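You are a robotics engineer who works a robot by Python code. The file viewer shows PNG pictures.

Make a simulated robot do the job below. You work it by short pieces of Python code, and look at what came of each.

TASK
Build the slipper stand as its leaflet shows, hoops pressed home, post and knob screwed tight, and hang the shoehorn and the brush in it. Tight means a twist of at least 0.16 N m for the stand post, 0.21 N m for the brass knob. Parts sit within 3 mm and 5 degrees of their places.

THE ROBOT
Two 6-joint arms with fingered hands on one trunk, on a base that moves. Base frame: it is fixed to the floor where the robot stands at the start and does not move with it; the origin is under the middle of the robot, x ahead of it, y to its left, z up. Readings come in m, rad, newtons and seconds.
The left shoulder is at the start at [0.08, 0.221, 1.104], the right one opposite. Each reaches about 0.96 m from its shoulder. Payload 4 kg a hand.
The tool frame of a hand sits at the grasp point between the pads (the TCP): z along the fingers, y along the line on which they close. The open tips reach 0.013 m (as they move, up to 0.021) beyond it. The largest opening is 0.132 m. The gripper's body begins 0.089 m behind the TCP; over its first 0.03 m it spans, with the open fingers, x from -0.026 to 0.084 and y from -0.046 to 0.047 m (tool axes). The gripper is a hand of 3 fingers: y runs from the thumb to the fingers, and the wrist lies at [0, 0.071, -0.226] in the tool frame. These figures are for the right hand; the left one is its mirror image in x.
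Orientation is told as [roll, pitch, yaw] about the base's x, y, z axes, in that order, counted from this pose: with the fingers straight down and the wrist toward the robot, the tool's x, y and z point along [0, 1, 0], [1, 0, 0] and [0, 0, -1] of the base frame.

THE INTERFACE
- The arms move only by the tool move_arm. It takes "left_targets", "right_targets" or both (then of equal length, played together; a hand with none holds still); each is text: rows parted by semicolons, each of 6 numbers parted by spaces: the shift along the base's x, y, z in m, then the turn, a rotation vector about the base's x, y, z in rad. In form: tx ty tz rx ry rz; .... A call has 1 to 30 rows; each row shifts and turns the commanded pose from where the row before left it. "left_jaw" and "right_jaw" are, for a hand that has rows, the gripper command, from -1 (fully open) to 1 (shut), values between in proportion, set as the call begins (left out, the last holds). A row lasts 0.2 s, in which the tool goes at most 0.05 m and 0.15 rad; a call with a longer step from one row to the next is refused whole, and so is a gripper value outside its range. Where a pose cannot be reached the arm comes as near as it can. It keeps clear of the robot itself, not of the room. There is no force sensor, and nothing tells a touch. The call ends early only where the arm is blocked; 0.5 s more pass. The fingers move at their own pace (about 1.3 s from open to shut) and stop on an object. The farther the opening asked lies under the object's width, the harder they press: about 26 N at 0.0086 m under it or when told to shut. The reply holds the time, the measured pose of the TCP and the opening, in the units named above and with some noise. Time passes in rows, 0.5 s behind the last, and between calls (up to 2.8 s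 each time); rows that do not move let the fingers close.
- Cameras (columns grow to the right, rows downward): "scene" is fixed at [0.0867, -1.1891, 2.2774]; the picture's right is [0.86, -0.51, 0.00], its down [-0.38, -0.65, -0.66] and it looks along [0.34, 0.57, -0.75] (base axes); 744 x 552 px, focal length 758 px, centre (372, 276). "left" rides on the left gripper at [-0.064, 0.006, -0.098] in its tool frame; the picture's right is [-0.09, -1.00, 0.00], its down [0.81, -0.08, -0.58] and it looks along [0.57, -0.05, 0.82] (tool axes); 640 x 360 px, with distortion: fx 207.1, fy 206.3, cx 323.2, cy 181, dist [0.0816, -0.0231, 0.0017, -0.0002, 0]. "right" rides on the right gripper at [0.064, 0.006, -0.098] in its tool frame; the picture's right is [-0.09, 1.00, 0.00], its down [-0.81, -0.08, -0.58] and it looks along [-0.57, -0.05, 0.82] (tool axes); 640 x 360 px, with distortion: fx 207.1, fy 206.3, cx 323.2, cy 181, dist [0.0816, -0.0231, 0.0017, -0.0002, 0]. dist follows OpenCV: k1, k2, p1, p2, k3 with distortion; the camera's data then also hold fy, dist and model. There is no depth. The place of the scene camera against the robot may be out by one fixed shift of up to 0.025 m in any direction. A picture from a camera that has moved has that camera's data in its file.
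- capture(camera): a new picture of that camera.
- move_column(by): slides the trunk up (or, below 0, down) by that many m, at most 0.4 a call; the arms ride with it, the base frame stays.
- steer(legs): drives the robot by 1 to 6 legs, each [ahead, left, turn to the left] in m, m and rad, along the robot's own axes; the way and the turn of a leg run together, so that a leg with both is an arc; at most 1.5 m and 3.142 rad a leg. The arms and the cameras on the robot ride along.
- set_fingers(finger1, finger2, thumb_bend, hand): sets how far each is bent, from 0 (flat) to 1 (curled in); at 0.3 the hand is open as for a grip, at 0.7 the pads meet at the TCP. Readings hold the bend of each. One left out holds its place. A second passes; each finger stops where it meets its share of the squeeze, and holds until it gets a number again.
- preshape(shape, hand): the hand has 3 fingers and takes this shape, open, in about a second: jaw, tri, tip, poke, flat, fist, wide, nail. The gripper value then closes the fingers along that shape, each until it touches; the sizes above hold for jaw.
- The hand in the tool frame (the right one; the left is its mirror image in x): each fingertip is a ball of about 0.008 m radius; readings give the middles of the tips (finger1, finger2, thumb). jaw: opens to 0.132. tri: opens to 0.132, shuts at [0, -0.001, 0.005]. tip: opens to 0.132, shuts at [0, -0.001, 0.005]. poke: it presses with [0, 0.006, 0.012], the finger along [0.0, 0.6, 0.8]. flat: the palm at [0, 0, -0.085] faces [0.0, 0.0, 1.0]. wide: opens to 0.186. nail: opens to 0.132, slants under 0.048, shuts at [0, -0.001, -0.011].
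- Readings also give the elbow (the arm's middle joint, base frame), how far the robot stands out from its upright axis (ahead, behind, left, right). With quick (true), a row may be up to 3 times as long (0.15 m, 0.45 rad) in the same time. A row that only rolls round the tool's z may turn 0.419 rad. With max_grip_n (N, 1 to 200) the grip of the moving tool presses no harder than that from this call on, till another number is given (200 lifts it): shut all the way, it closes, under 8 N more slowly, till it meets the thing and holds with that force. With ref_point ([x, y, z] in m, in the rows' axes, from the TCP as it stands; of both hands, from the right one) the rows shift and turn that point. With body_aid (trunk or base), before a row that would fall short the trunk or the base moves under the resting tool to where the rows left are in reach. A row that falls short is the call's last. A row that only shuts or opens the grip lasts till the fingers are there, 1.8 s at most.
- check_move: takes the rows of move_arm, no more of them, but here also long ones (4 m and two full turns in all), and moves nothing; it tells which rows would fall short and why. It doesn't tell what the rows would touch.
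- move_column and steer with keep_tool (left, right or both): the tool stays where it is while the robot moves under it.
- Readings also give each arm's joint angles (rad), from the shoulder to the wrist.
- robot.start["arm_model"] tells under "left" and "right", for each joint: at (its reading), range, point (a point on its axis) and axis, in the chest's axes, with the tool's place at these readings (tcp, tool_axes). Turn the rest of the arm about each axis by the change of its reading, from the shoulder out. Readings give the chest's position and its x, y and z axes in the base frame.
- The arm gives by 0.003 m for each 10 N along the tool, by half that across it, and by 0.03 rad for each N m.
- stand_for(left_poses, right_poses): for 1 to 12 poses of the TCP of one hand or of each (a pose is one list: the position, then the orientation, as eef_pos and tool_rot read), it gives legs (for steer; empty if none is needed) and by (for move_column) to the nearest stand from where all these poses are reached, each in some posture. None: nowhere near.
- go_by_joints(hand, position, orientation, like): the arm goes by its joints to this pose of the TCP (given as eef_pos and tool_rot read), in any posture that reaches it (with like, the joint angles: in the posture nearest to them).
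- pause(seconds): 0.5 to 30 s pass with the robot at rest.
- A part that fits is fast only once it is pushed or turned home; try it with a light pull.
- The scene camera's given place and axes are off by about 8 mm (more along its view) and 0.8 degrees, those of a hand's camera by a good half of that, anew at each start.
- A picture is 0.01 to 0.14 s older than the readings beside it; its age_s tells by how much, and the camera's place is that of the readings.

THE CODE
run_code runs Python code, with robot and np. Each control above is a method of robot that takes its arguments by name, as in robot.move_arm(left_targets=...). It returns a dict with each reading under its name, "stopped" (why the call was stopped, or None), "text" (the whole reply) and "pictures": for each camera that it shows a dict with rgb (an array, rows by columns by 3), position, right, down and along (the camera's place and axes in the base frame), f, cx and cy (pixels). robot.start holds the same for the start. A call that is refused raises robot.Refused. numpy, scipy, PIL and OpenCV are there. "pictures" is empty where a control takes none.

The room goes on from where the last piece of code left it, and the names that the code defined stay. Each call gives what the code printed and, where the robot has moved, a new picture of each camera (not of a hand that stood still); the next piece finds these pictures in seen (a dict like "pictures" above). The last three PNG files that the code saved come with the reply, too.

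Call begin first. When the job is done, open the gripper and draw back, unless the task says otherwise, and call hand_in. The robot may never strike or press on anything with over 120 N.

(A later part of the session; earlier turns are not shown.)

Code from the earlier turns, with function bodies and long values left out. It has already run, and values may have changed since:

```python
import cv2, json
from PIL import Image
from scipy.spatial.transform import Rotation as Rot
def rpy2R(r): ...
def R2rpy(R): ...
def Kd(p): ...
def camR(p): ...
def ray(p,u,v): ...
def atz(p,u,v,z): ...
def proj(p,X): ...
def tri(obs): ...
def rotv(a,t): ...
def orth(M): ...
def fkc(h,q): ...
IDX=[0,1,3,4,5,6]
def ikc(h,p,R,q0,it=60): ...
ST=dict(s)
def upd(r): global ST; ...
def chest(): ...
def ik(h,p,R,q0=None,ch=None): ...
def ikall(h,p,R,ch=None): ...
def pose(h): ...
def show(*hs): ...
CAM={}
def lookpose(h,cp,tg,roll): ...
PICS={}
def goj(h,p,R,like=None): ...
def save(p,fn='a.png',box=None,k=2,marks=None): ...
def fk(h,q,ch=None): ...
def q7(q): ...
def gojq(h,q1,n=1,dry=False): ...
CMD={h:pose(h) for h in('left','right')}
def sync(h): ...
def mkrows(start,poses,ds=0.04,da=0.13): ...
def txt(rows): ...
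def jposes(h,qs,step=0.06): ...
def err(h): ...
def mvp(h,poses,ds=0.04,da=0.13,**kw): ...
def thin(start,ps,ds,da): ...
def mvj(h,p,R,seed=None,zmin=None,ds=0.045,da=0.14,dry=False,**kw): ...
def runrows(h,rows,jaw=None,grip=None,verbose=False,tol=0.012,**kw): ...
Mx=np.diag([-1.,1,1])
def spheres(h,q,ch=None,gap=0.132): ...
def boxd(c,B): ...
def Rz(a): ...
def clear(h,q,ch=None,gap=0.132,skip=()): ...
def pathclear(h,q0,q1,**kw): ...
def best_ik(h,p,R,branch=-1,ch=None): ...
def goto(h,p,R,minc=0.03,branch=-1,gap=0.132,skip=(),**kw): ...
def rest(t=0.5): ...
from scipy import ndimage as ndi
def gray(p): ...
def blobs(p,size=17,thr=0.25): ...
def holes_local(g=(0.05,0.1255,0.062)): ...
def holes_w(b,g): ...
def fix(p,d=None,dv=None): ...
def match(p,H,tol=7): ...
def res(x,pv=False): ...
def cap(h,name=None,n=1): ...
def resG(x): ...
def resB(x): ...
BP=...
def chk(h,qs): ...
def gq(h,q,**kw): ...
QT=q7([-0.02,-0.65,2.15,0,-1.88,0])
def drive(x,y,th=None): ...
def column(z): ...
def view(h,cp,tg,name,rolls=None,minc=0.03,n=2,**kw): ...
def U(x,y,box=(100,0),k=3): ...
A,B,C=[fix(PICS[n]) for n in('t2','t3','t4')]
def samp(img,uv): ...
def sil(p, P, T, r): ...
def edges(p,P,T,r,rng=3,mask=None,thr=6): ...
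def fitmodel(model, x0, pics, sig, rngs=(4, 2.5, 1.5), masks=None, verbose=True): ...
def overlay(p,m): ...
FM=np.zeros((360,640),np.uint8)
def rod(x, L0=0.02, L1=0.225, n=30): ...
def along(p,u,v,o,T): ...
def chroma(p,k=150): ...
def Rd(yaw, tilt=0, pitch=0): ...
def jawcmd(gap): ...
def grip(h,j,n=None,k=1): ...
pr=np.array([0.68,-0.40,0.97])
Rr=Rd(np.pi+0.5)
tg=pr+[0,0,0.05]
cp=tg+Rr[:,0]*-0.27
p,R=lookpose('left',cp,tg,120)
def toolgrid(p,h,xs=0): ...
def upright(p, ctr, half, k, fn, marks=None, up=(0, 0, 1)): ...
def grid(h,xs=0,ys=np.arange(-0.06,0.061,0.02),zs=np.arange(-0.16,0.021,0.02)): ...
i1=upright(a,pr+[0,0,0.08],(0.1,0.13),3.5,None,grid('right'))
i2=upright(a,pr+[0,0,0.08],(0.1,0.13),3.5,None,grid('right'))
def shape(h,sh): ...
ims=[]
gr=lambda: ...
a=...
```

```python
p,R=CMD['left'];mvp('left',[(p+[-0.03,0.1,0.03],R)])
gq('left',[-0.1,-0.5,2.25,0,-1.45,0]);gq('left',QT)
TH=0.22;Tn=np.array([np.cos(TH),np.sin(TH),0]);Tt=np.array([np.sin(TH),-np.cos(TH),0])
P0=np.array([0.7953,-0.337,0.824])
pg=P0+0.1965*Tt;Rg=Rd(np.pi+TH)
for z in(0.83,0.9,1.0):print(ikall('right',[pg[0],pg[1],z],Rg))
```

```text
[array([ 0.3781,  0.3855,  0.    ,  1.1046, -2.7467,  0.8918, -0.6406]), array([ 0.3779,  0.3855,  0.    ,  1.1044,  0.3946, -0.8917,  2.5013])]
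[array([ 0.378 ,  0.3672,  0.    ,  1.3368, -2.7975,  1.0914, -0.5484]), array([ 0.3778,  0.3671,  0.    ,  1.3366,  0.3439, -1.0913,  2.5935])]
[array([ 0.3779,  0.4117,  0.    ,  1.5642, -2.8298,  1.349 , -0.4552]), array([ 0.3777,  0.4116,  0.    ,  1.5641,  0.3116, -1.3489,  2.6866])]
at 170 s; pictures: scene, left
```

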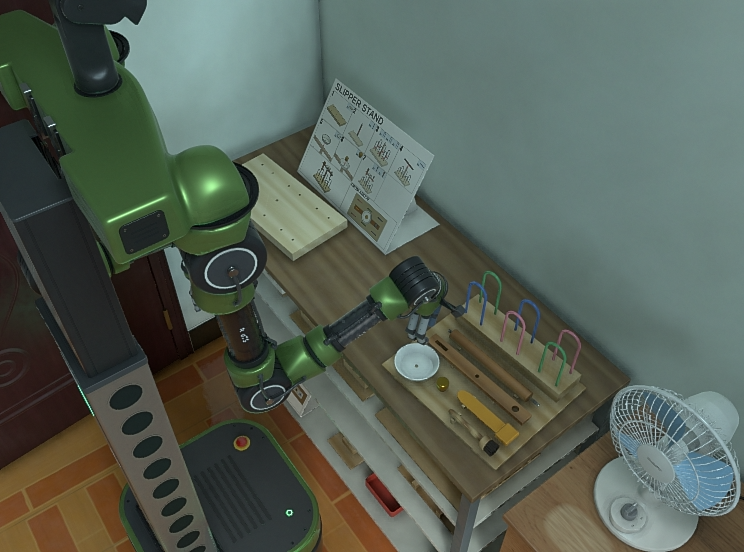

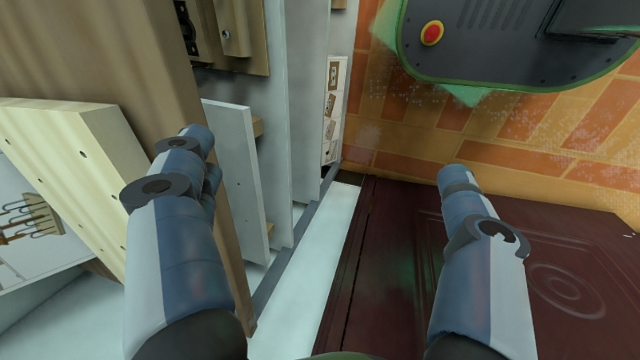

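```python
def meas(h,name=None,n=1):
    rest();a=cap(h,name,n)
    a['mp']=0.8*a['tp']+0.2*a['ep'];a['mR']=orth(0.8*a['tR']+0.2*a['eR']);return a
def nudge(h,dp,dw=None,ds=0.01,da=0.05,**kw):
    p,R=CMD[h];return mvp(h,[(p+np.array(dp,float),R if dw is None else Rot.from_rotvec(dw).as_matrix()@R)],ds,da,**kw)
def perr(a,p,R): return np.array(p)-a['mp'],Rot.from_matrix(R@a['mR'].T).as_rotvec()
def settle(h,p,R,it=2,tol=0.0008,name=None,n=1):
    for i in range(it):
        a=meas(h,name,n);dp,dw=perr(a,p,R)
        if np.linalg.norm(dp)<tol and np.linalg.norm(dw)<0.004:return a
        nudge(h,dp,dw)
    return meas(h,name,n)
grip('right',jawcmd(0.029))
ph=np.r_[(pg-0.025*Tn)[:2],0.89]
mvp('right',[(np.r_[ph[:2],0.98],Rg),(ph,Rg)],0.03)
a=settle('right',ph,Rg,name='pp0',n=2);print(perr(a,ph,Rg),ST['right_finger_gap'])
a=fix(a);x=fitmodel(rod,[*P0,0.22,0,0.0135],[chroma(p) for p in(A,B,C,a)],[0.004,0.0005,0.004,0.03,0.02,0.002],masks=[FM]*3+[None]);print(x)
save(a,k=2.4,marks=overlay(a,rod([*P0,0.22,0,0.013])))
```

```text
(array([-0.0001, -0.    , -0.0006]), array([-0.0005,  0.0043,  0.0061])) 0.0288
n 211 med 0.2288209536690458
[ 0.7951 -0.337   0.8248  0.2115  0.0011  0.0138]
at 176 s; pictures: scene, right, a.png
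```

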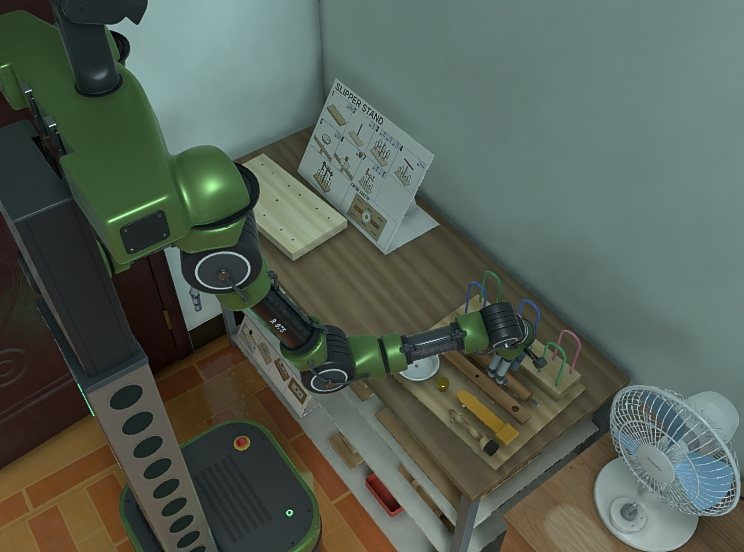

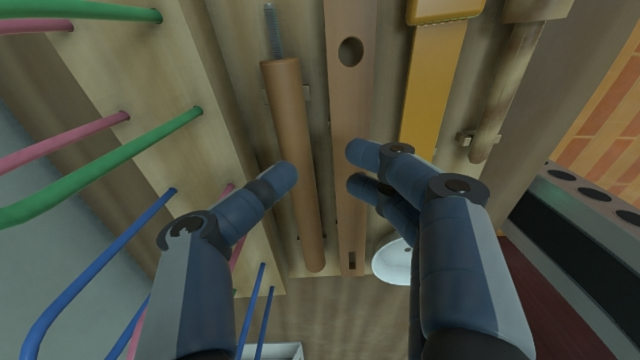

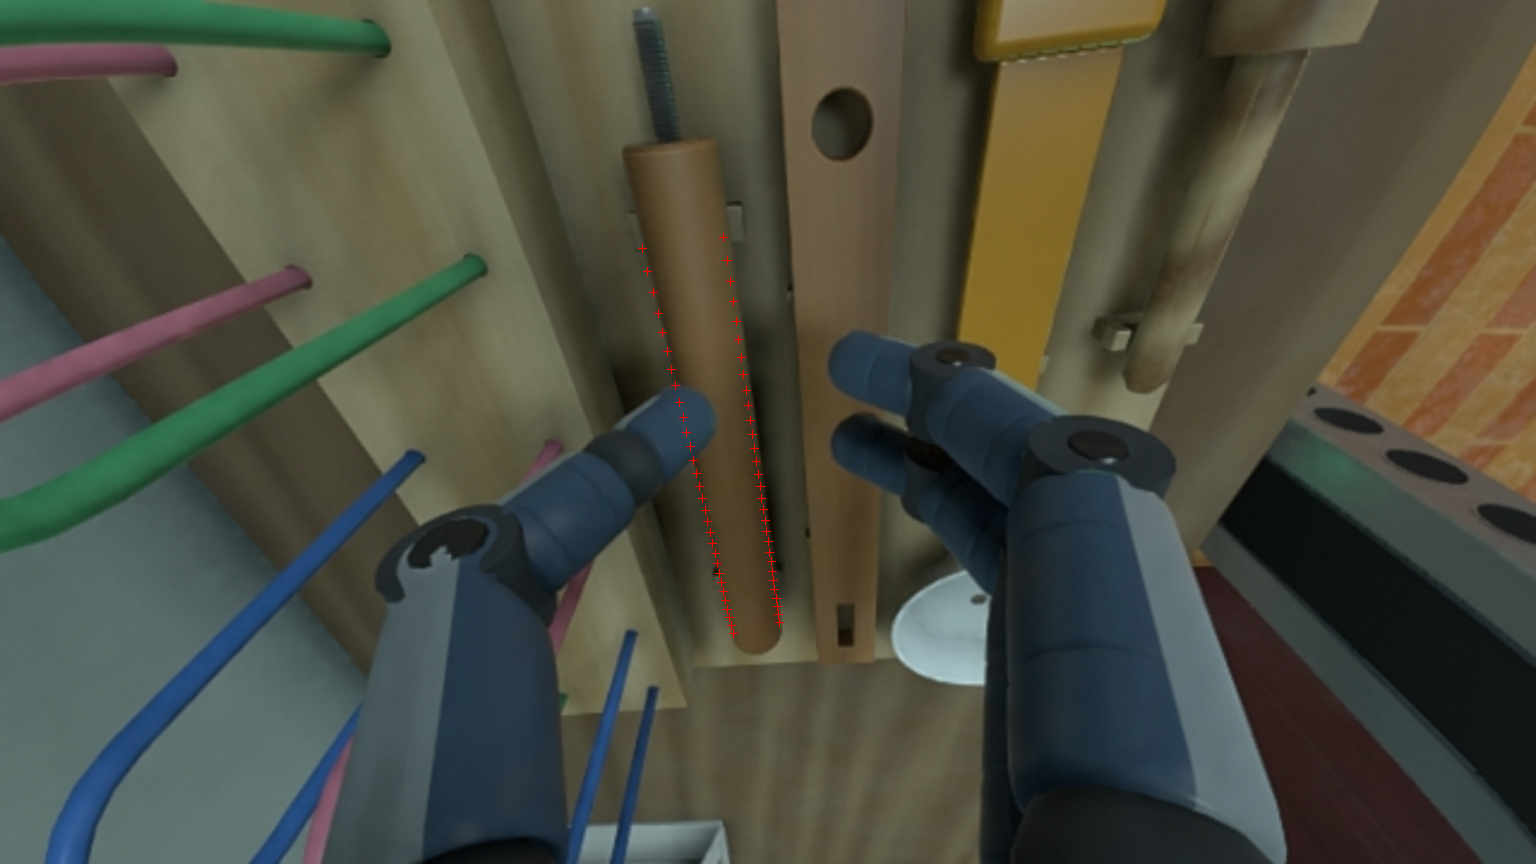

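```python
def UU(x,y,k=2.4,box=(0,0)): return U(x,y,box,k)
for nm,(x_,y_,z_) in {'barfar':(788,200,0.826),'barnear':(897,200,0.826),'block':(530,250,0.842),'postend':(670,148,0.837),'studtip':(645,10,0.826)}.items():
    X=atz(a,*UU(x_,y_),z_);print(nm,(X-P0)@Tn,(X-P0)@Tt)
tips=np.array(ST['right_fingertips'])@a['tR'].T+a['tp'];print(ST['right_fingertips'])
th=np.linspace(0,2*np.pi,12,endpoint=False)
def ballmarks(p,c,r):
    v=c-p['position'];v/=np.linalg.norm(v);e1=np.cross(v,[0.3,0.5,0.8]);e1/=np.linalg.norm(e1);e2=np.cross(v,e1)
    return proj(p,c+r*(np.cos(th)[:,None]*e1+np.sin(th)[:,None]*e2))
save(a,box=(250,120,410,220),k=8,marks=np.vstack([ballmarks(a,c,0.008) for c in tips]))
```

```text
barfar -0.034351332547522415 0.23436014235710984
barnear -0.06691641039647761 0.23116176579143677
block 0.0399224875235791 0.23010372414204303
postend -0.00409538776674767 0.251248491899215
studtip -0.0024064962262530117 0.2791835409317175
[[0.012, 0.0218, 0.0054], [-0.0119, 0.0218, 0.0054], [-0.001, -0.0233, 0.0038]]
at 176 s; pictures: a.png
```

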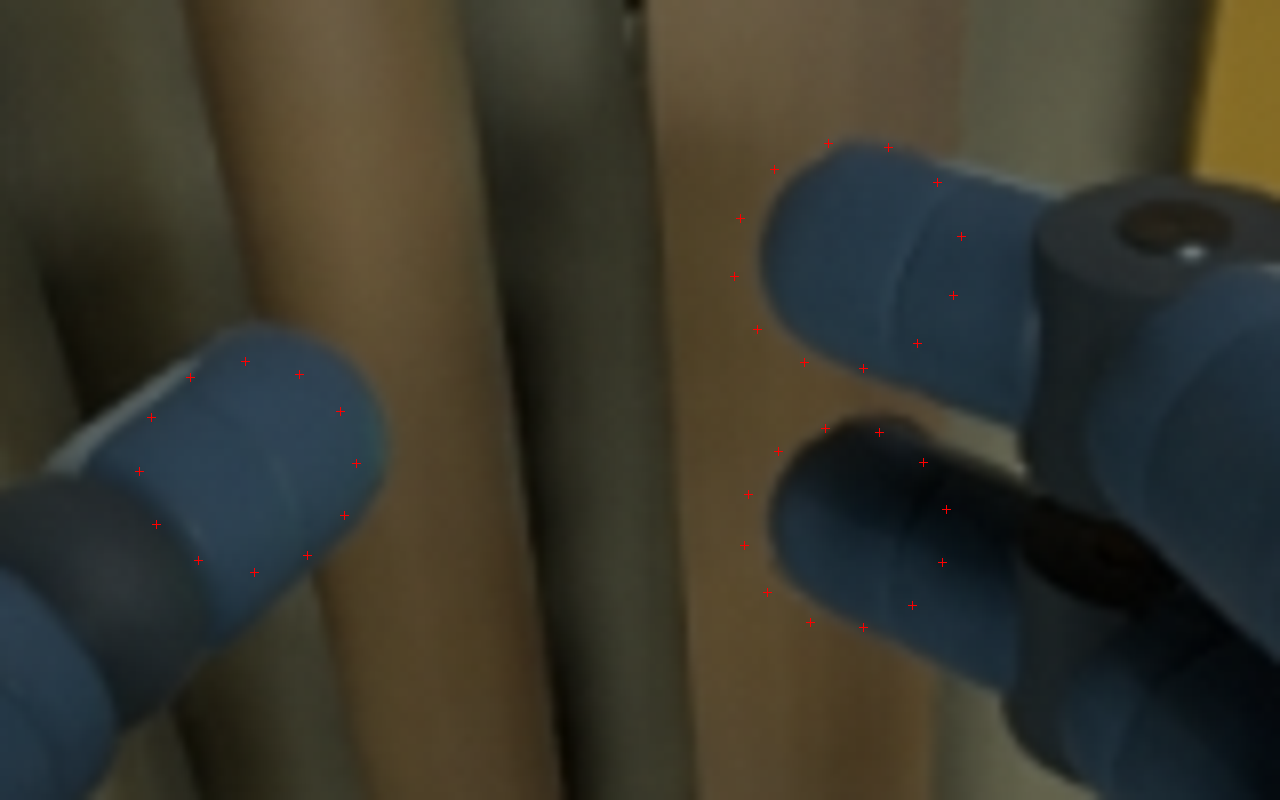

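```python
for h in('right','left'):
    L=[p for p in PICS.values() if p['h']==h and 'ep' in p]
    t=np.array([p['eR'].T@(p['position']-p['ep']) for p in L]);Rm=orth(sum(p['eR'].T@camR(p) for p in L))
    print(h,len(L),t.mean(0)*1000,t.std(0)*1000,Rot.from_matrix(Rm@CAM[h][1].T).as_rotvec()*1000);print(Rm)
    CAM[h]=(t.mean(0),Rm)
```

```text
right 14 [ 63.6872   5.6646 -97.7457] [0.7408 0.5589 0.8856] [1.4984 0.9769 0.3656]
[[-0.0925 -0.8144 -0.5728]
 [ 0.9957 -0.0758 -0.053 ]
 [-0.0003 -0.5753  0.818 ]]
left 16 [-64.3892   6.6596 -97.8684] [0.822  0.8704 0.7773] [ 0.9211 -1.9922 -1.0408]
[[-0.0932  0.815   0.572 ]
 [-0.9956 -0.0767 -0.0529]
 [ 0.0007 -0.5744  0.8186]]
at 176 s; pictures: none, as the robot has not moved
```

```python
tR=(CAM['right'][0]*14+Mx@CAM['left'][0]*16)/30;RR=orth(CAM['right'][1]+Mx@CAM['left'][1]@Mx)
CAM['right']=(tR,RR);CAM['left']=(Mx@tR,Mx@RR@Mx);print(tR)
pg=P0+0.1965*Tt-0.002*Tn;Rg=Rd(np.pi+0.213)
ph=np.r_[pg[:2],0.856]
dp=ph-a['mp'];nudge('right',[dp[0],dp[1],0]);nudge('right',[0,0,dp[2]])
a=settle('right',ph,Rg,name='pp1',n=2);print(perr(a,ph,Rg),ST['right_finger_gap'],ST['right_fingertips'])
a=fix(a);x=fitmodel(rod,[*P0,0.213,0,0.0135],[chroma(p) for p in(a,)],[0.004,0.0005,0.0003,0.03,0.002,0.002]);print(x)
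c=x[:3]+0.1965*rod(x)[0][1][0];print('post in tool',a['tR'].T@(c-a['tp']))
tips=np.array(ST['right_fingertips'])@a['tR'].T+a['tp']
save(a,box=(160,0,480,300),k=4,marks=np.vstack([overlay(a,rod(x))]+[ballmarks(a,c,0.008) for c in tips]))
```

```text
[ 0.0641  0.0062 -0.0978]
(array([-0.0005,  0.0012,  0.0001]), array([-0.0007,  0.0024, -0.0007])) 0.0288 [[0.012, 0.0218, 0.0054], [-0.0119, 0.0218, 0.0054], [-0.001, -0.0233, 0.0038]]
n 59 med 0.123978705538275
[ 0.7962 -0.337   0.824   0.2087  0.0003  0.0136]
post in tool [-0.0011 -0.0001  0.032 ]
at 181 s; pictures: scene, right, a.png
```

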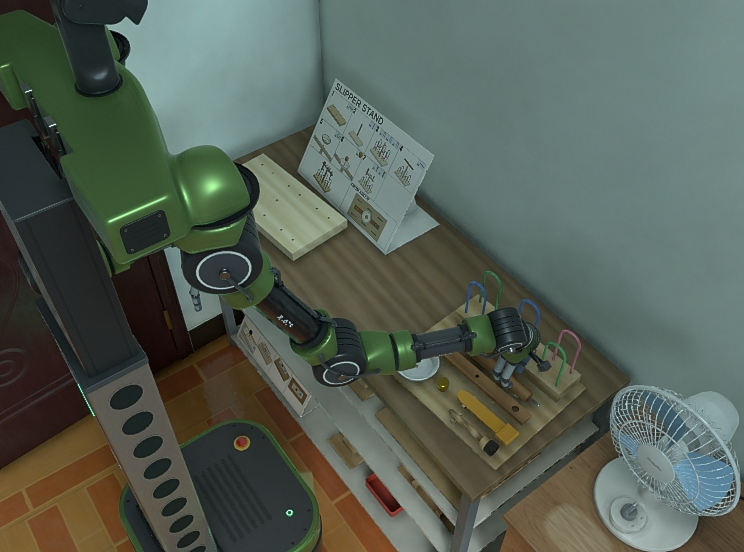

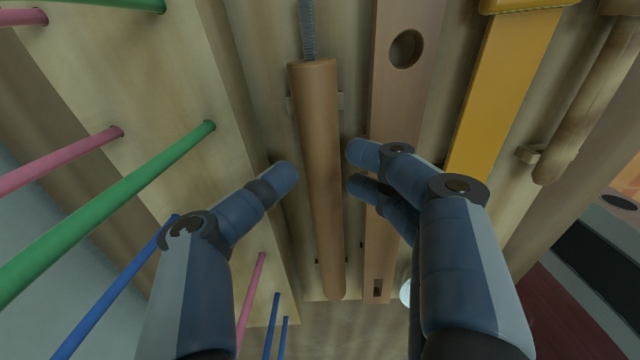

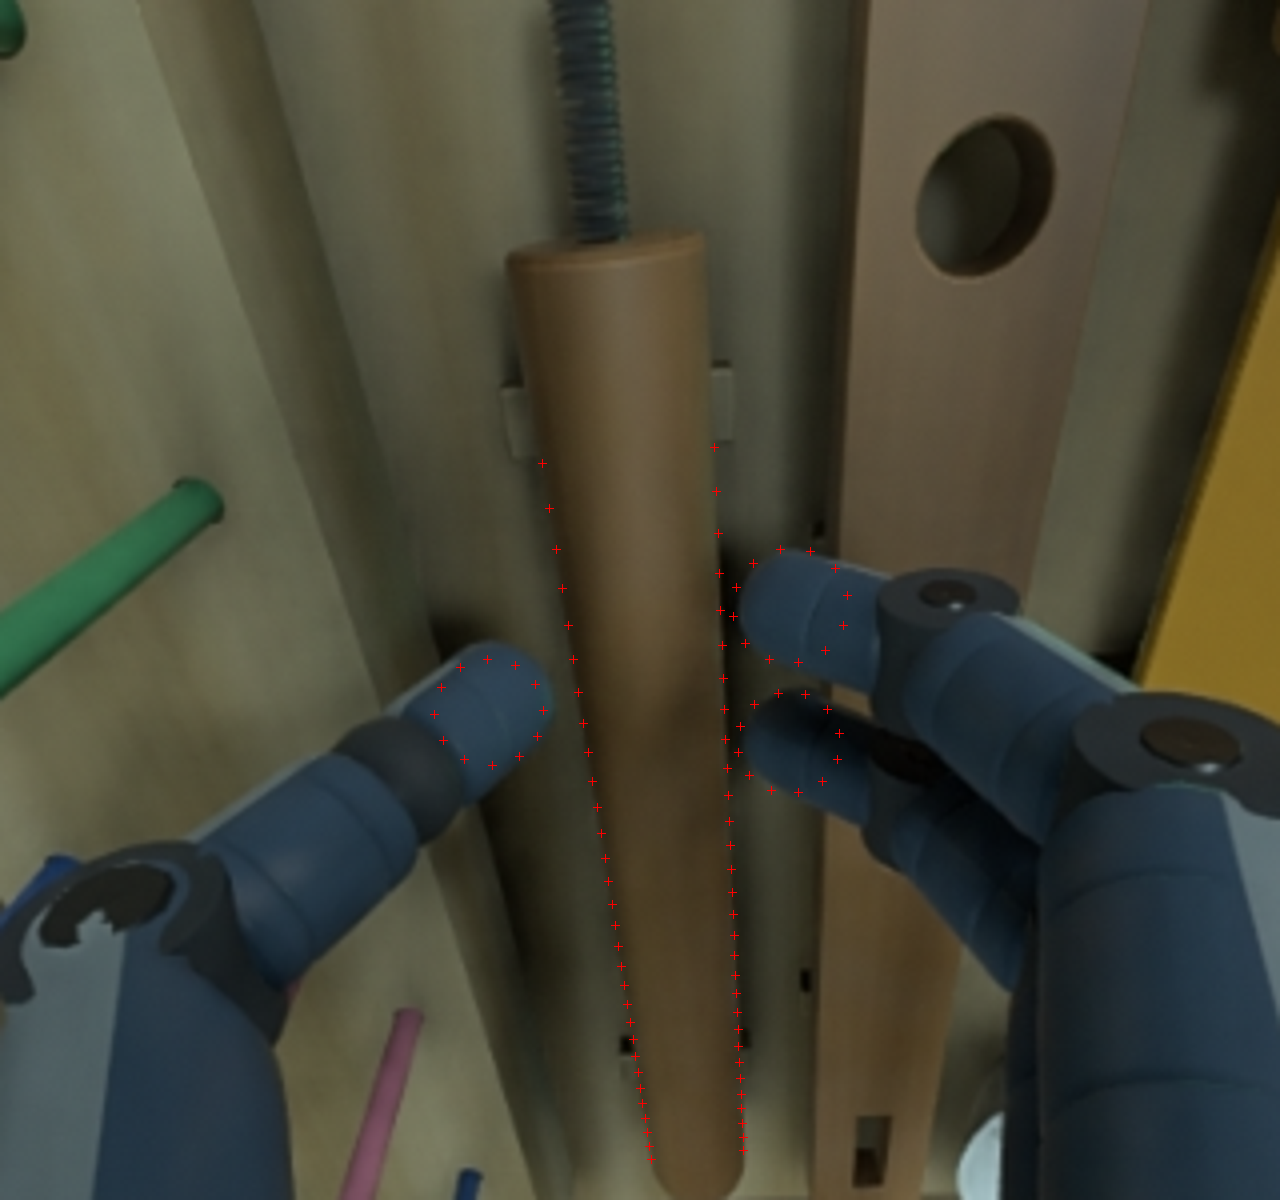

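```python
def off(a): return np.round((a['mp']-a['cp'])*1000,1),np.round(Rot.from_matrix(a['mR']@a['cR'].T).as_rotvec()*1000,1)
a=PICS['pp1'];print(off(a))
for dz in(-0.018,-0.005,-0.003):
    nudge('right',[0,0,dz],ds=0.005);a=meas('right');print(a['mp'],off(a),ST['right_finger_gap'],ST['right_fingertips'])
grip('right',1,18);a=meas('right','pp2',2);print(a['mp'],off(a),ST['right_finger_gap'],ST['right_fingertips'])
save(a,box=(160,0,480,300),k=4)
```

```text
(array([-0.2, -1.5,  2. ]), array([-2.6, -2.5, -1.6]))
[ 0.8364 -0.5288  0.8368] (array([-0.5,  0.2,  1. ]), array([-3.4, -1.6, -1.1])) 0.0288 [[0.012, 0.0218, 0.0054], [-0.0119, 0.0218, 0.0054], [-0.001, -0.0233, 0.0038]]
[ 0.8371 -0.5293  0.8318] (array([ 0.3, -0.3,  1. ]), array([-3. , -0.3, -2.4])) 0.0288 [[0.0125, 0.023, 0.0049], [-0.0119, 0.0218, 0.0054], [-0.001, -0.0233, 0.0038]]
[ 0.8368 -0.528   0.8309] (array([-0.1,  0.9,  3.1]), array([-1.7, -3.9, -2.3])) 0.0297 [[0.0117, 0.0222, 0.0045], [-0.0128, 0.0231, 0.0051], [-0.001, -0.0233, 0.0038]]
[ 0.8374 -0.5279  0.8282] (array([0.6, 1. , 0.4]), array([-0.9, -3.3, -0.9])) 0.0245 [[0.0122, 0.0178, 0.0047], [-0.0121, 0.0178, 0.0045], [0.0, -0.0205, 0.0028]]
at 187 s; pictures: scene, right, a.png
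```

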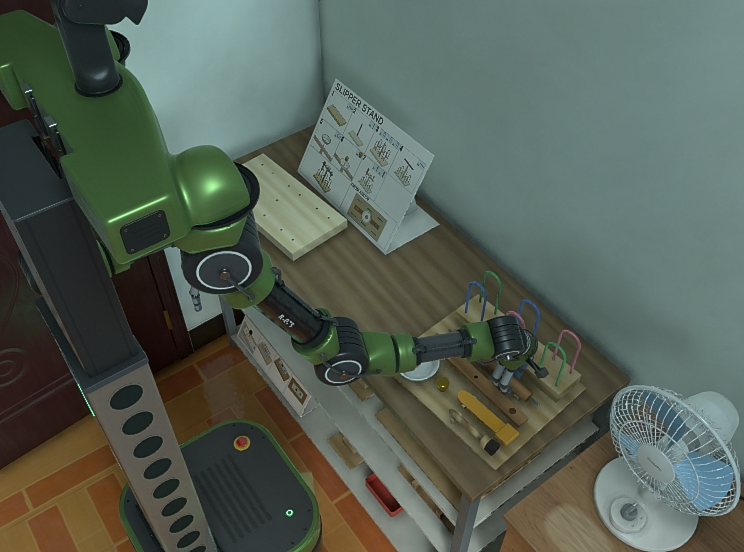

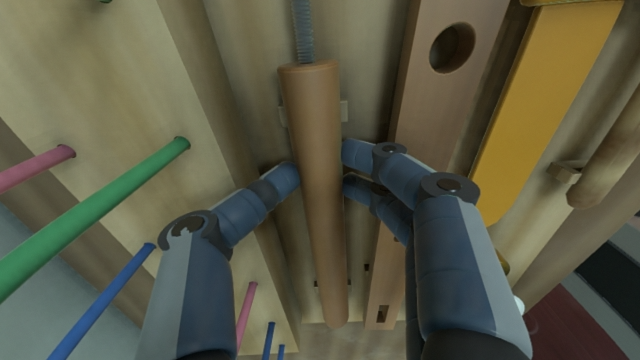

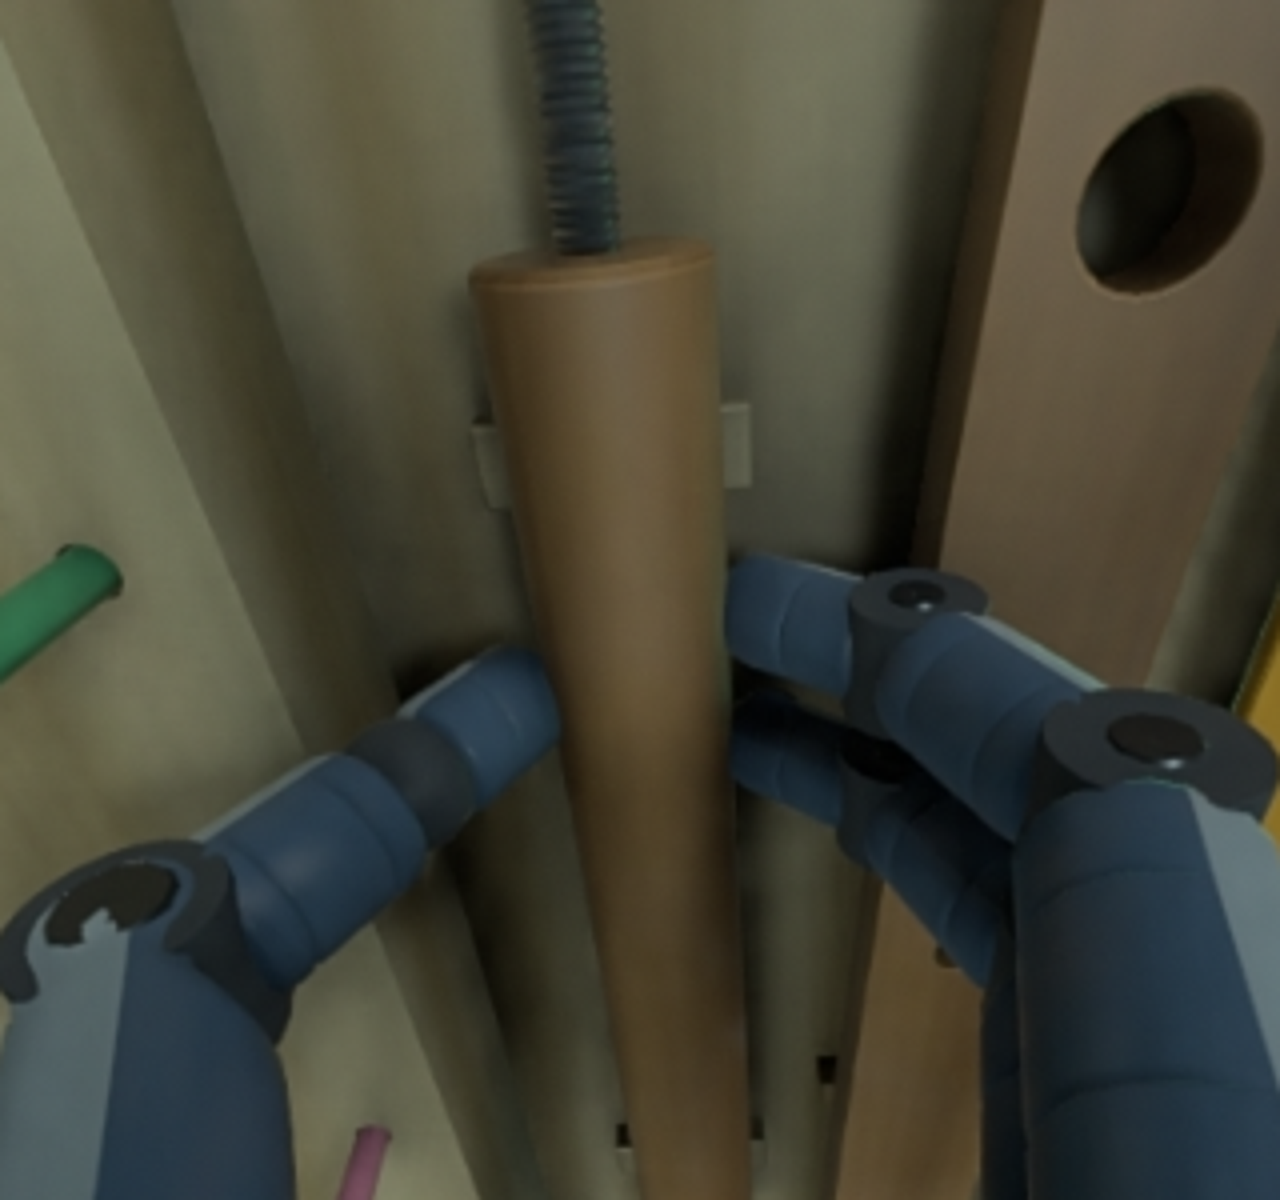

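```python
def intool(p):
    q=fix(p);Rt,t=p['tR'],p['tp'];R=Rt.T@camR(q);q=dict(q);q.update(position=Rt.T@(q['position']-t),right=R[:,0],down=R[:,1],along=R[:,2]);return q
def rodT(x,L0=-0.175,L1=0.045,n=40,r=None):
    # rod along tool x through (0,y,z); slopes
    T=np.array([1,x[2],x[3]]);T/=np.linalg.norm(T);t=np.linspace(L0,L1,n)[:,None]
    return [(np.array([0,x[0],x[1]])+t*T,np.tile(T,(n,1)),x[4])]
a=intool(PICS['pp2']);x=fitmodel(rodT,[0,0.004,0,0,0.0136],[chroma(a)],[0.003,0.003,0.02,0.02,0.0001]);print(x)
grip('right',1,26)
nudge('right',[0,0,0.04],ds=0.006);b=meas('right','pp3',2);print(b['mp'],off(b),ST['right_finger_gap'],ST['right_fingertips'])
b=intool(b);x=fitmodel(rodT,x,[chroma(b)],[0.003,0.003,0.02,0.05,0.0001]);print(x)
save(np.hstack([a['rgb'][:,220:420],b['rgb'][:,220:420]]),k=3)
```

```text
n 77 med 0.17070075885198796
[-0.0006  0.0077  0.0016  0.0046  0.0136]
[ 0.8371 -0.5295  0.8688] (array([ 0.3, -0.6,  1. ]), array([-3.4, -3. , -0.2])) 0.0247 [[0.0122, 0.0178, 0.0047], [-0.0121, 0.0178, 0.0045], [0.0, -0.0199, 0.0024]]
n 76 med 0.11723386357523329
[-0.0006  0.0077  0.0029 -0.0467  0.0136]
at 191 s; pictures: scene, right, a.png
```

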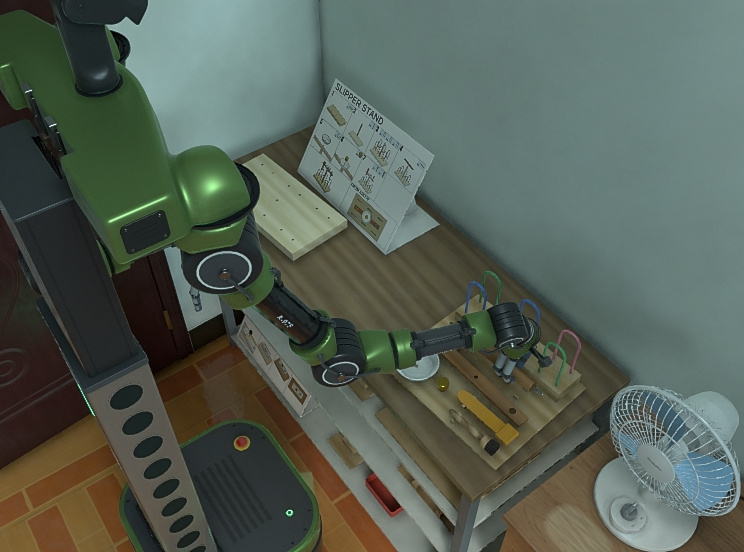

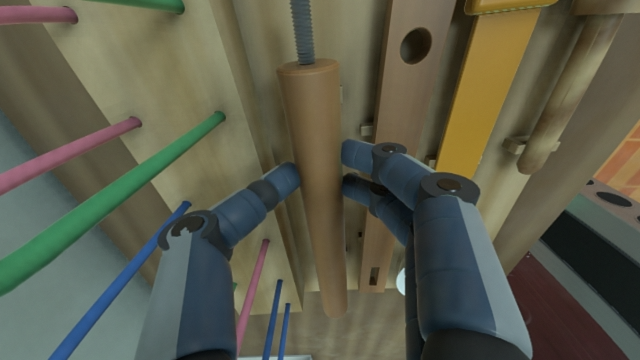

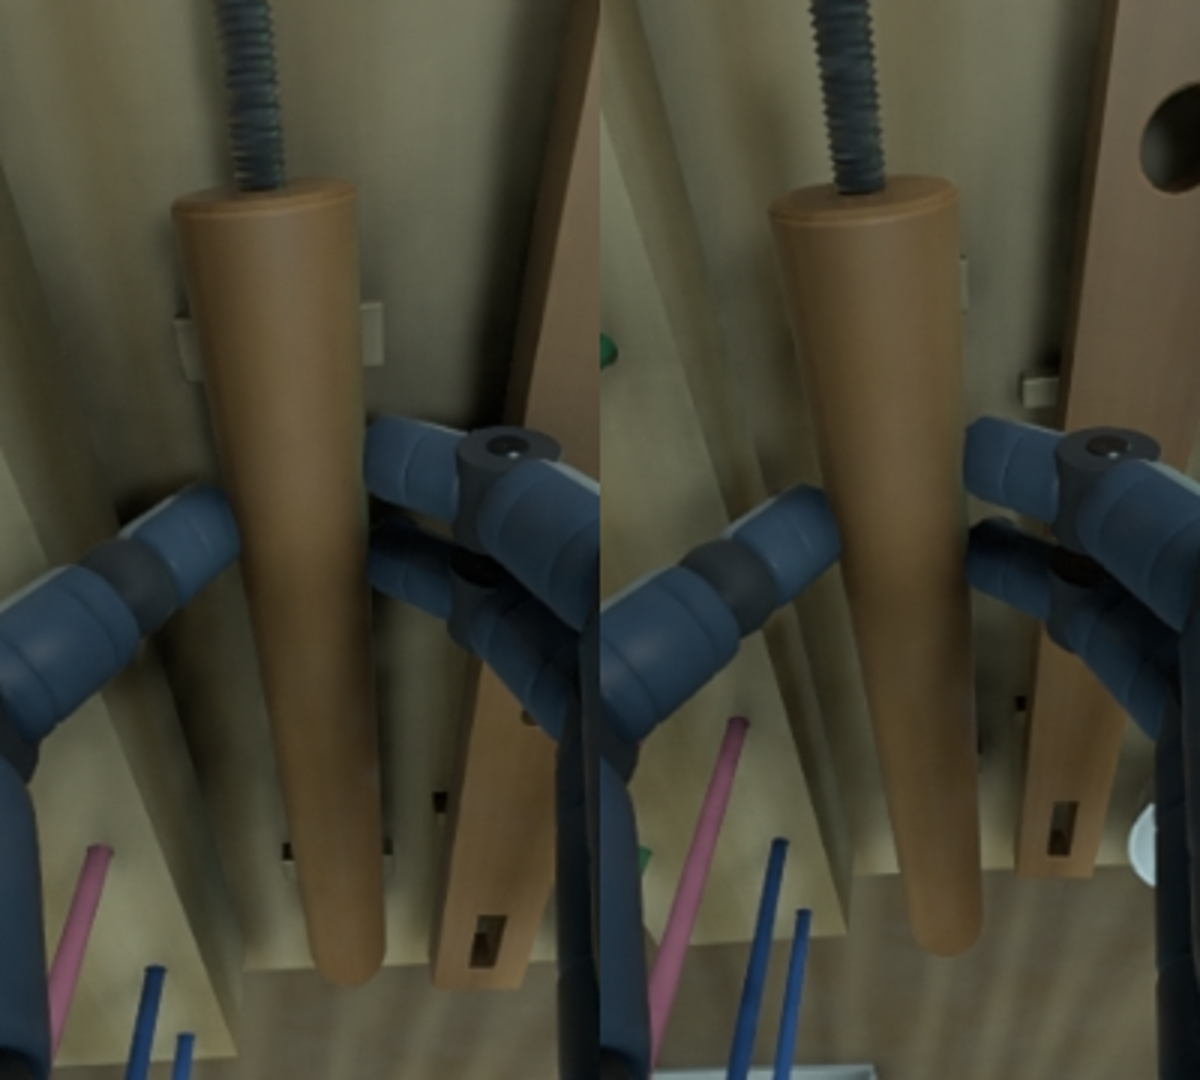

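```python
HELD={'left':[],'right':[]}
_sph=spheres
def spheres(h,q,ch=None,gap=0.132):
    out=_sph(h,q,ch,gap)
    if HELD[h]:
        p,R,P=fk(h,q,ch);out+=[(p+R@np.array(c),r,'held') for c,r in HELD[h]]
    return out
HELD['right']=[((x_,0,0.007-0.05*x_),0.015) for x_ in(-0.19,-0.13,-0.07,0.07)]
def Rh(az):
    # hand level, camera on top (right hand), pointing at azimuth az
    z=np.array([np.cos(az),np.sin(az),0]);x=np.array([0,0,1.]);return np.array([x,np.cross(z,x),z]).T
p,R=CMD['right'];mvp('right',[(p+[0,0,0.03]-0.02*Tn,R),(p+[0,0,0.2]-0.07*Tn,R)],0.02);show('right')
q0=ST['right_joint angles']
for pp in([0.75,-0.45,1.12],[0.8,-0.35,1.12]):
  for az in(-0.6,-0.3,0,0.3,0.6):
    print(pp,az,[(np.round(q[IDX],2).tolist(),pathclear('right',q0,q,gap=0.026)) for q in ikall('right',pp,Rh(az)) if q[5]<0])
```

```text
right p [0.7689, -0.5434, 1.0677] rpy [0.001, 0.0, -2.928] gap 0.0251 q [0.452, 0.332, 0.0, 1.909, 0.344, -1.618, 2.717] elb [0.4237, -0.4603, 1.1113]
t 193.2 base [0.1658, -0.1982, 0.114] chest [0.1701, -0.1983, 1.4545]
[0.75, -0.45, 1.12] -0.6 [([0.0, -0.34, 2.11, -0.06, -0.2, 1.63], (0.021, 'held', 'tray'))]
[0.75, -0.45, 1.12] -0.3 [([0.29, -0.36, 2.13, 1.28, -0.6, 0.35], (0.034, 'held', 'tray'))]
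[0.75, -0.45, 1.12] 0 [([0.53, -0.28, 2.07, 1.47, -1.13, 0.24], (0.023, 'held', 'tray'))]
[0.75, -0.45, 1.12] 0.3 [([0.67, -0.12, 1.93, 1.57, -1.55, 0.23], (0.021, 'held', 'tray'))]
[0.75, -0.45, 1.12] 0.6 [([0.71, 0.06, 1.73, 1.64, -1.89, 0.23], (0.023, 'held', 'tray'))]
[0.8, -0.35, 1.12] -0.6 [([-0.29, -0.14, 1.94, -0.94, -0.38, 2.47], (0.026, 'held', 'hoops'))]
[0.8, -0.35, 1.12] -0.3 [([-0.08, -0.22, 2.02, 0.74, -0.3, 0.85], (0.02, 'held', 'hoops'))]
[0.8, -0.35, 1.12] 0 [([0.15, -0.21, 2.0, 1.33, -0.77, 0.33], (0.021, 'held', 'hoops'))]
[0.8, -0.35, 1.12] 0.3 [([0.34, -0.1, 1.91, 1.49, -1.23, 0.25], (0.021, 'held', 'hoops'))]
[0.8, -0.35, 1.12] 0.6 [([0.43, 0.06, 1.73, 1.58, -1.62, 0.22], (0.022, 'held', 'hoops'))]
at 193 s; pictures: scene, right
```

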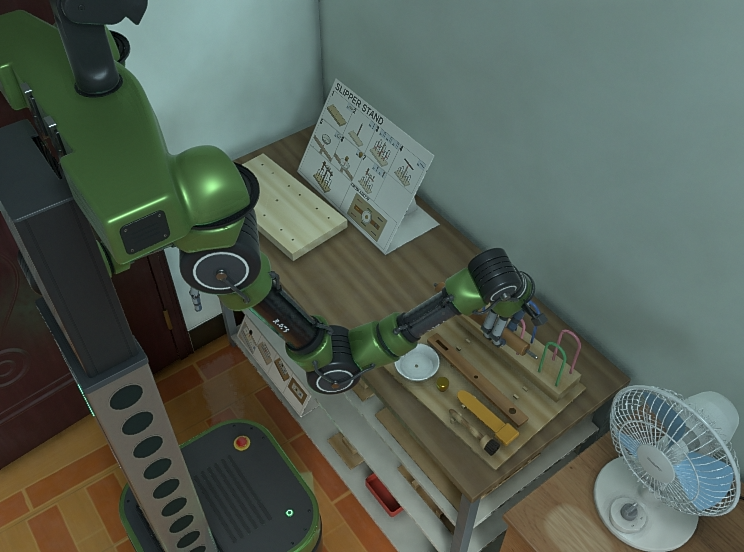

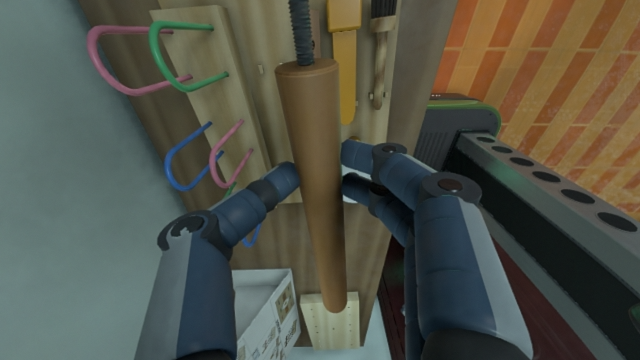

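```python
nudge('right',[0,0,0.05],ds=0.02)
goto('right',np.array([0.76,-0.45,1.19]),Rh(0),gap=0.026,minc=0.04,ds=0.03,da=0.08);a=meas('right','pp4',2);show('right')
b=intool(a);x=fitmodel(rodT,x,[chroma(b)],[0.003,0.003,0.02,0.05,0.0001]);print(x)
def CH(x,y,th,z): return (np.array([x,y,z]),Rz(th))
def okq(q,m=0.06): return q[5]<-0.22 and q[5]>-2.007+m and abs(q[4])<2.86-m and abs(q[6])<3.0-m and 0.25<q[3]<2.3 and q[1]>-0.33
def sweep(h,posef,angs,a0,seed,ch,**kw):
    out=[]
    for sg in(1,-1):
        q=q7(seed);last=None
        for a_ in np.arange(a0,angs[1] if sg>0 else angs[0],sg*0.1):
            p,R=posef(a_);qn,e=ik(h,p,R,q,ch)
            if e>1e-3 or not okq(qn) or (last is not None and np.abs(qn-q).max()>0.6) or clear(h,qn,ch,**kw)[0]<0.025:break
            q=qn;last=a_
        out.append(last)
    return out
hl=HELD['right'];HELD['right']=[]
pf=lambda az:(np.r_[BP[:2],1.016]-0.007*Rh(az)[:,2],Rh(az))
for bx,by in((0.0,0.1),(0.05,0.15),(0.1,0.15),(0.1,0.05),(0.15,0.1),(0.05,0.22),(0.1,0.22)):
  for cz in(1.45,1.55):
    print(bx,by,cz,sweep('right',pf,(-1.5,2.6),0.8,[-0.5,0.1,1.5,1.6,-1.0,0.1],CH(bx,by,0.12,cz),gap=0.06))
HELD['right']=hl
```

```text
right p [0.759, -0.4479, 1.1907] rpy [1.569, 0.001, -1.573] gap 0.0246 q [0.513, -0.216, 0.0, 2.227, 1.353, -1.143, 0.487] elb [0.2331, -0.3917, 1.0817]
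t 201.2 base [0.1658, -0.1982, 0.114] chest [0.1701, -0.1983, 1.4541]
n 83 med 0.11484899616469924
[-0.0011  0.0076  0.0016 -0.0354  0.0136]
0.0 0.1 1.45 [np.float64(1.4), np.float64(0.30000000000000016)]
0.0 0.1 1.55 [np.float64(1.0), np.float64(0.20000000000000018)]
0.05 0.15 1.45 [np.float64(1.4), np.float64(0.30000000000000016)]
0.05 0.15 1.55 [np.float64(1.2), np.float64(0.20000000000000018)]
0.1 0.15 1.45 [np.float64(1.4), np.float64(0.30000000000000016)]
0.1 0.15 1.55 [np.float64(1.5), np.float64(0.30000000000000016)]
0.1 0.05 1.45 [np.float64(1.5999999999999999), np.float64(0.40000000000000013)]
0.1 0.05 1.55 [np.float64(1.2999999999999998), np.float64(0.40000000000000013)]
0.15 0.1 1.45 [np.float64(1.5), np.float64(0.5000000000000001)]
0.15 0.1 1.55 [np.float64(1.5999999999999999), np.float64(0.40000000000000013)]
0.05 0.22 1.45 [np.float64(1.2), np.float64(0.20000000000000018)]
0.05 0.22 1.55 [np.float64(1.2999999999999998), np.float64(0.1000000000000002)]
0.1 0.22 1.45 [np.float64(1.2999999999999998), np.float64(0.20000000000000018)]
0.1 0.22 1.55 [np.float64(1.2999999999999998), np.float64(0.20000000000000018)]
at 201 s; pictures: scene, right
```

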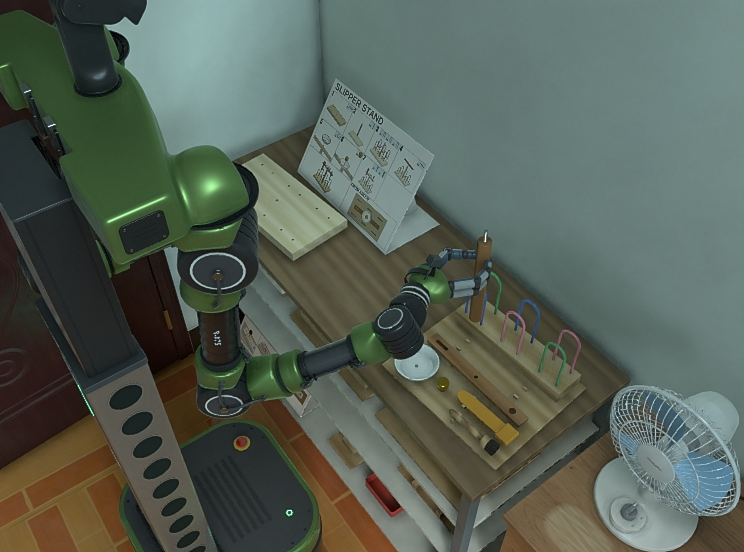

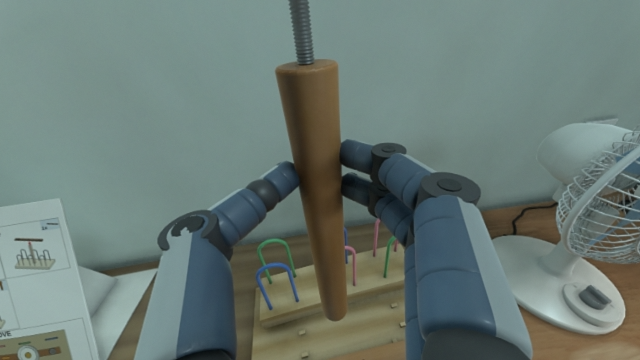

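```python
HELD['right']=[]
for bx,by in((0.0,0.0),(0.0,0.1),(0.05,0.15),(0.1,0.15),(0.1,0.05),(0.05,0.05)):
  for cz in(1.2,1.27,1.33):
    print(bx,by,cz,np.round(np.array(sweep('right',pf,(-1.5,2.6),0.8,[-0.5,0.1,1.5,1.0,-1.0,0.5],CH(bx,by,0.12,cz),gap=0.06),float),2))
HELD['right']=hl
```

```text
0.0 0.0 1.2 [ 1.6 -0.7]
0.0 0.0 1.27 [ 1.6 -0.5]
0.0 0.0 1.33 [1.5 0.3]
0.0 0.1 1.2 [ 1.5 -1. ]
0.0 0.1 1.27 [ 1.5 -0.8]
0.0 0.1 1.33 [ 1.5 -0.5]
0.05 0.15 1.2 [ 1.4 -1. ]
0.05 0.15 1.27 [ 1.4 -1. ]
0.05 0.15 1.33 [ 1.4 -0.7]
0.1 0.15 1.2 [1.5 0.7]
0.1 0.15 1.27 [ 1.4 -1. ]
0.1 0.15 1.33 [ 1.4 -0.8]
0.1 0.05 1.2 [ 1.6 -1. ]
0.1 0.05 1.27 [ 1.6 -0.8]
0.1 0.05 1.33 [ 1.6 -0.4]
0.05 0.05 1.2 [ 1.6 -0.9]
0.05 0.05 1.27 [ 1.6 -0.7]
0.05 0.05 1.33 [ 1.6 -0.4]
at 201 s; pictures: none, as the robot has not moved
```

```python
def legs_to(pts):
    bx,by,bt=ST['robot x, y, heading'];L=[]
    for x_,y_ in pts:
        d=Rz(-bt)@np.array([x_-bx,y_-by,0]);L.append([float(d[0]),float(d[1]),0.]);bx,by=x_,y_
    upd(robot.steer(legs=L));rest();sync('left');sync('right');print('base',ST['robot x, y, heading'],ST['stands out'])
legs_to([(0.06,-0.2),(0.03,0.12)])
def column(z,keep=None):
    by=z-ST['chest position'][2]
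    if abs(by)>0.005:
        upd(robot.move_column(by=float(by),**({'keep_tool':keep} if keep else {})));rest();sync('left');sync('right')
goto('right',np.array([0.62,0.05,1.16]),Rh(0.7),gap=0.026,ds=0.03,da=0.08)
column(1.30,'right');show()
```

```text
base [0.0354, 0.1203, 0.113] [0.577, 0.29, 0.294, 0.425]
left p [0.2305, 0.3614, 0.6807] rpy [0.003, -0.32, 0.093] gap 0.132 q [-0.026, -0.658, 0.0, 2.149, 0.002, -1.868, 0.009] elb [-0.1097, 0.3349, 0.982]
right p [0.6214, 0.049, 1.1588] rpy [1.57, -0.004, -0.871] gap 0.0246 q [0.278, 0.159, 0.0, 2.225, 1.564, -1.569, 0.81] elb [0.232, -0.1068, 0.9366]
t 211.3 base [0.0354, 0.1203, 0.113] chest [0.0344, 0.1207, 1.3034]
at 211 s; pictures: scene, right, left
```

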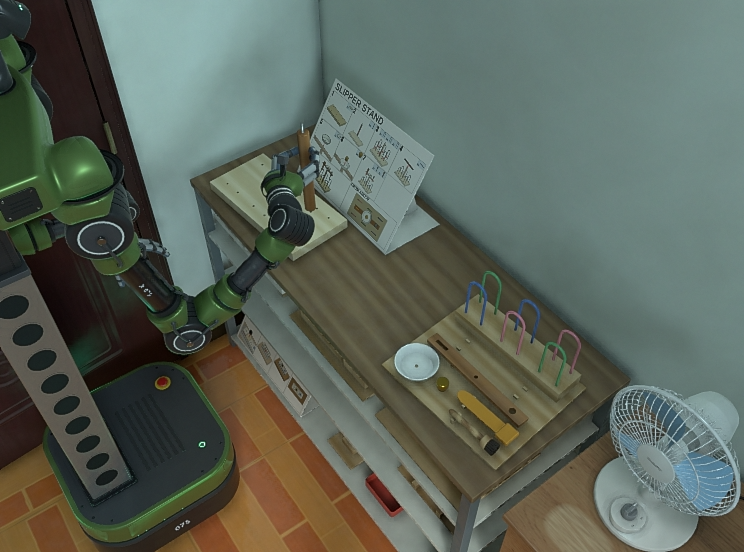

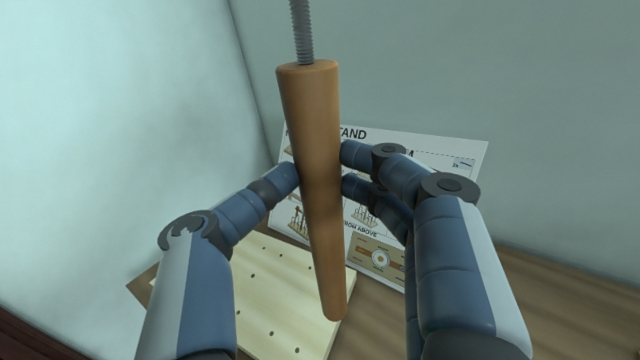

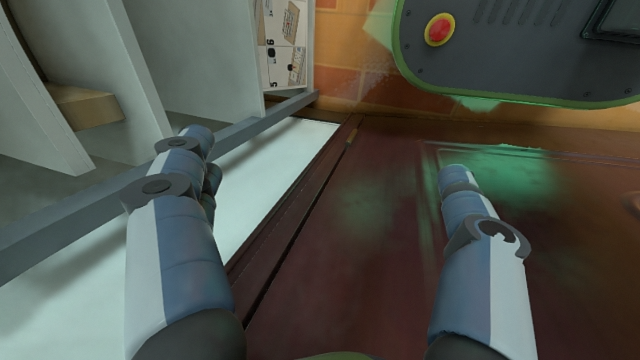

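```python
def other(h): return 'left' if h=='right' else 'right'
def armclear(h,q,qo,ch=None,gap=0.132,gapo=0.05):
    A=spheres(h,q,ch,gap);B=spheres(other(h),q7(qo),ch,gapo)
    a=np.array([c for c,_,_ in A]);b=np.array([c for c,_,_ in B])
    D=np.linalg.norm(a[:,None]-b[None],axis=2)-np.array([r for _,r,_ in A])[:,None]-np.array([r for _,r,_ in B])[None]
    i,j=np.unravel_index(D.argmin(),D.shape);return round(float(D.min()),3),A[i][2],B[j][2]
def searchview(h,tg,azs,els,ds,qo=None,rolls=range(-180,180,20),minc=0.03,top=8,ch=None):
    out=[]
    for az in azs:
      for el in els:
        for d in ds:
            cp=np.array(tg)-d*np.array([np.cos(az)*np.cos(el),np.sin(az)*np.cos(el),-np.sin(el)])
            for roll in rolls:
                p,R=lookpose(h,cp,tg,roll)
                for sd in([0,-0.2,0,1.9,0.5,-1.0,0.5],[0,-0.2,0,1.9,-0.5,-1.0,-0.5]):
                    q,e=ik(h,p,R,sd,ch)
                    if e<1e-3:break
                if e>1e-3 or not(q[5]<-0.25 and q[5]>-1.95 and abs(q[4])<2.7 and abs(q[6])<2.9 and 0.3<q[3]<2.3):continue
                if q[1]<-0.33 and q[0]*(1 if h=='left' else 1)>0.05 or q[1]<-0.7:continue
                c=clear(h,q,ch)[0];c2=armclear(h,q,qo,ch)[0] if qo is not None else 1
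                if min(c,c2)>minc:out.append((az,el,d,roll,np.round(q[IDX],2).tolist(),c,c2))
    return out
qr=best_ik('right',*pf(1.3));print(qr)
for o in searchview('left',BP[:3]+[0,0,0.01],[-0.4,-0.1,0.2],[0.35,0.6],[0.2,0.25],qr):print(o)
```

```text
[-0.1319  0.3578  0.      1.4697  1.6178 -1.7487  0.2614]
(-0.4, 0.35, 0.25, -160, [-0.38, -0.3, 2.28, -0.83, -1.09, -1.77], 0.036, 0.095)
(-0.4, 0.6, 0.25, -180, [-0.3, 0.02, 2.25, -0.59, -1.68, -2.0], 0.073, 0.058)
(-0.4, 0.6, 0.25, -160, [-0.4, -0.08, 2.27, -0.76, -1.42, -2.11], 0.067, 0.052)
(-0.4, 0.6, 0.25, -140, [-0.48, -0.19, 2.27, -0.92, -1.14, -2.19], 0.054, 0.055)
(-0.4, 0.6, 0.25, -120, [-0.51, -0.3, 2.24, -1.09, -0.83, -2.22], 0.043, 0.04)
(-0.4, 0.6, 0.25, 160, [-0.18, 0.1, 2.21, -0.4, -1.89, -1.83], 0.051, 0.046)
(-0.1, 0.35, 0.25, -180, [-0.52, -0.16, 2.25, -0.86, -1.63, -1.39], 0.044, 0.082)
(-0.1, 0.35, 0.25, -160, [-0.65, -0.18, 2.18, -1.14, -1.54, -1.49], 0.035, 0.08)
(-0.1, 0.35, 0.25, 0, [0.04, -0.43, 1.79, 1.88, -1.01, -0.59], 0.041, 0.112)
(-0.1, 0.6, 0.2, 0, [-0.01, -0.34, 1.89, 1.52, -0.9, -0.06], 0.037, 0.07)
(-0.1, 0.6, 0.25, -180, [-0.47, 0.08, 2.18, -0.84, -1.91, -1.71], 0.073, 0.04)
(-0.1, 0.6, 0.25, -160, [-0.58, 0.03, 2.16, -1.04, -1.72, -1.86], 0.065, 0.036)
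(-0.1, 0.6, 0.25, -140, [-0.68, -0.05, 2.13, -1.21, -1.52, -1.97], 0.055, 0.04)
(-0.1, 0.6, 0.25, -20, [-0.19, -0.49, 2.04, 1.83, -0.53, -0.08], 0.05, 0.055)
(-0.1, 0.6, 0.25, 0, [0.03, -0.45, 2.06, 1.49, -0.94, -0.0], 0.069, 0.08)
(-0.1, 0.6, 0.25, 40, [0.21, -0.28, 2.11, 1.06, -1.56, -0.17], 0.04, 0.055)
(-0.1, 0.6, 0.25, 60, [0.2, -0.18, 2.14, 0.86, -1.78, -0.31], 0.034, 0.034)
(0.2, 0.35, 0.25, 20, [-0.29, -0.49, 1.91, 1.67, -0.45, -0.63], 0.033, 0.1)
(0.2, 0.6, 0.25, 20, [-0.26, -0.47, 2.14, 0.96, -0.62, 0.29], 0.056, 0.074)
(0.2, 0.6, 0.25, 40, [-0.12, -0.42, 2.21, 0.81, -1.03, 0.17], 0.048, 0.048)
at 211 s; pictures: none, as the robot has not moved
```

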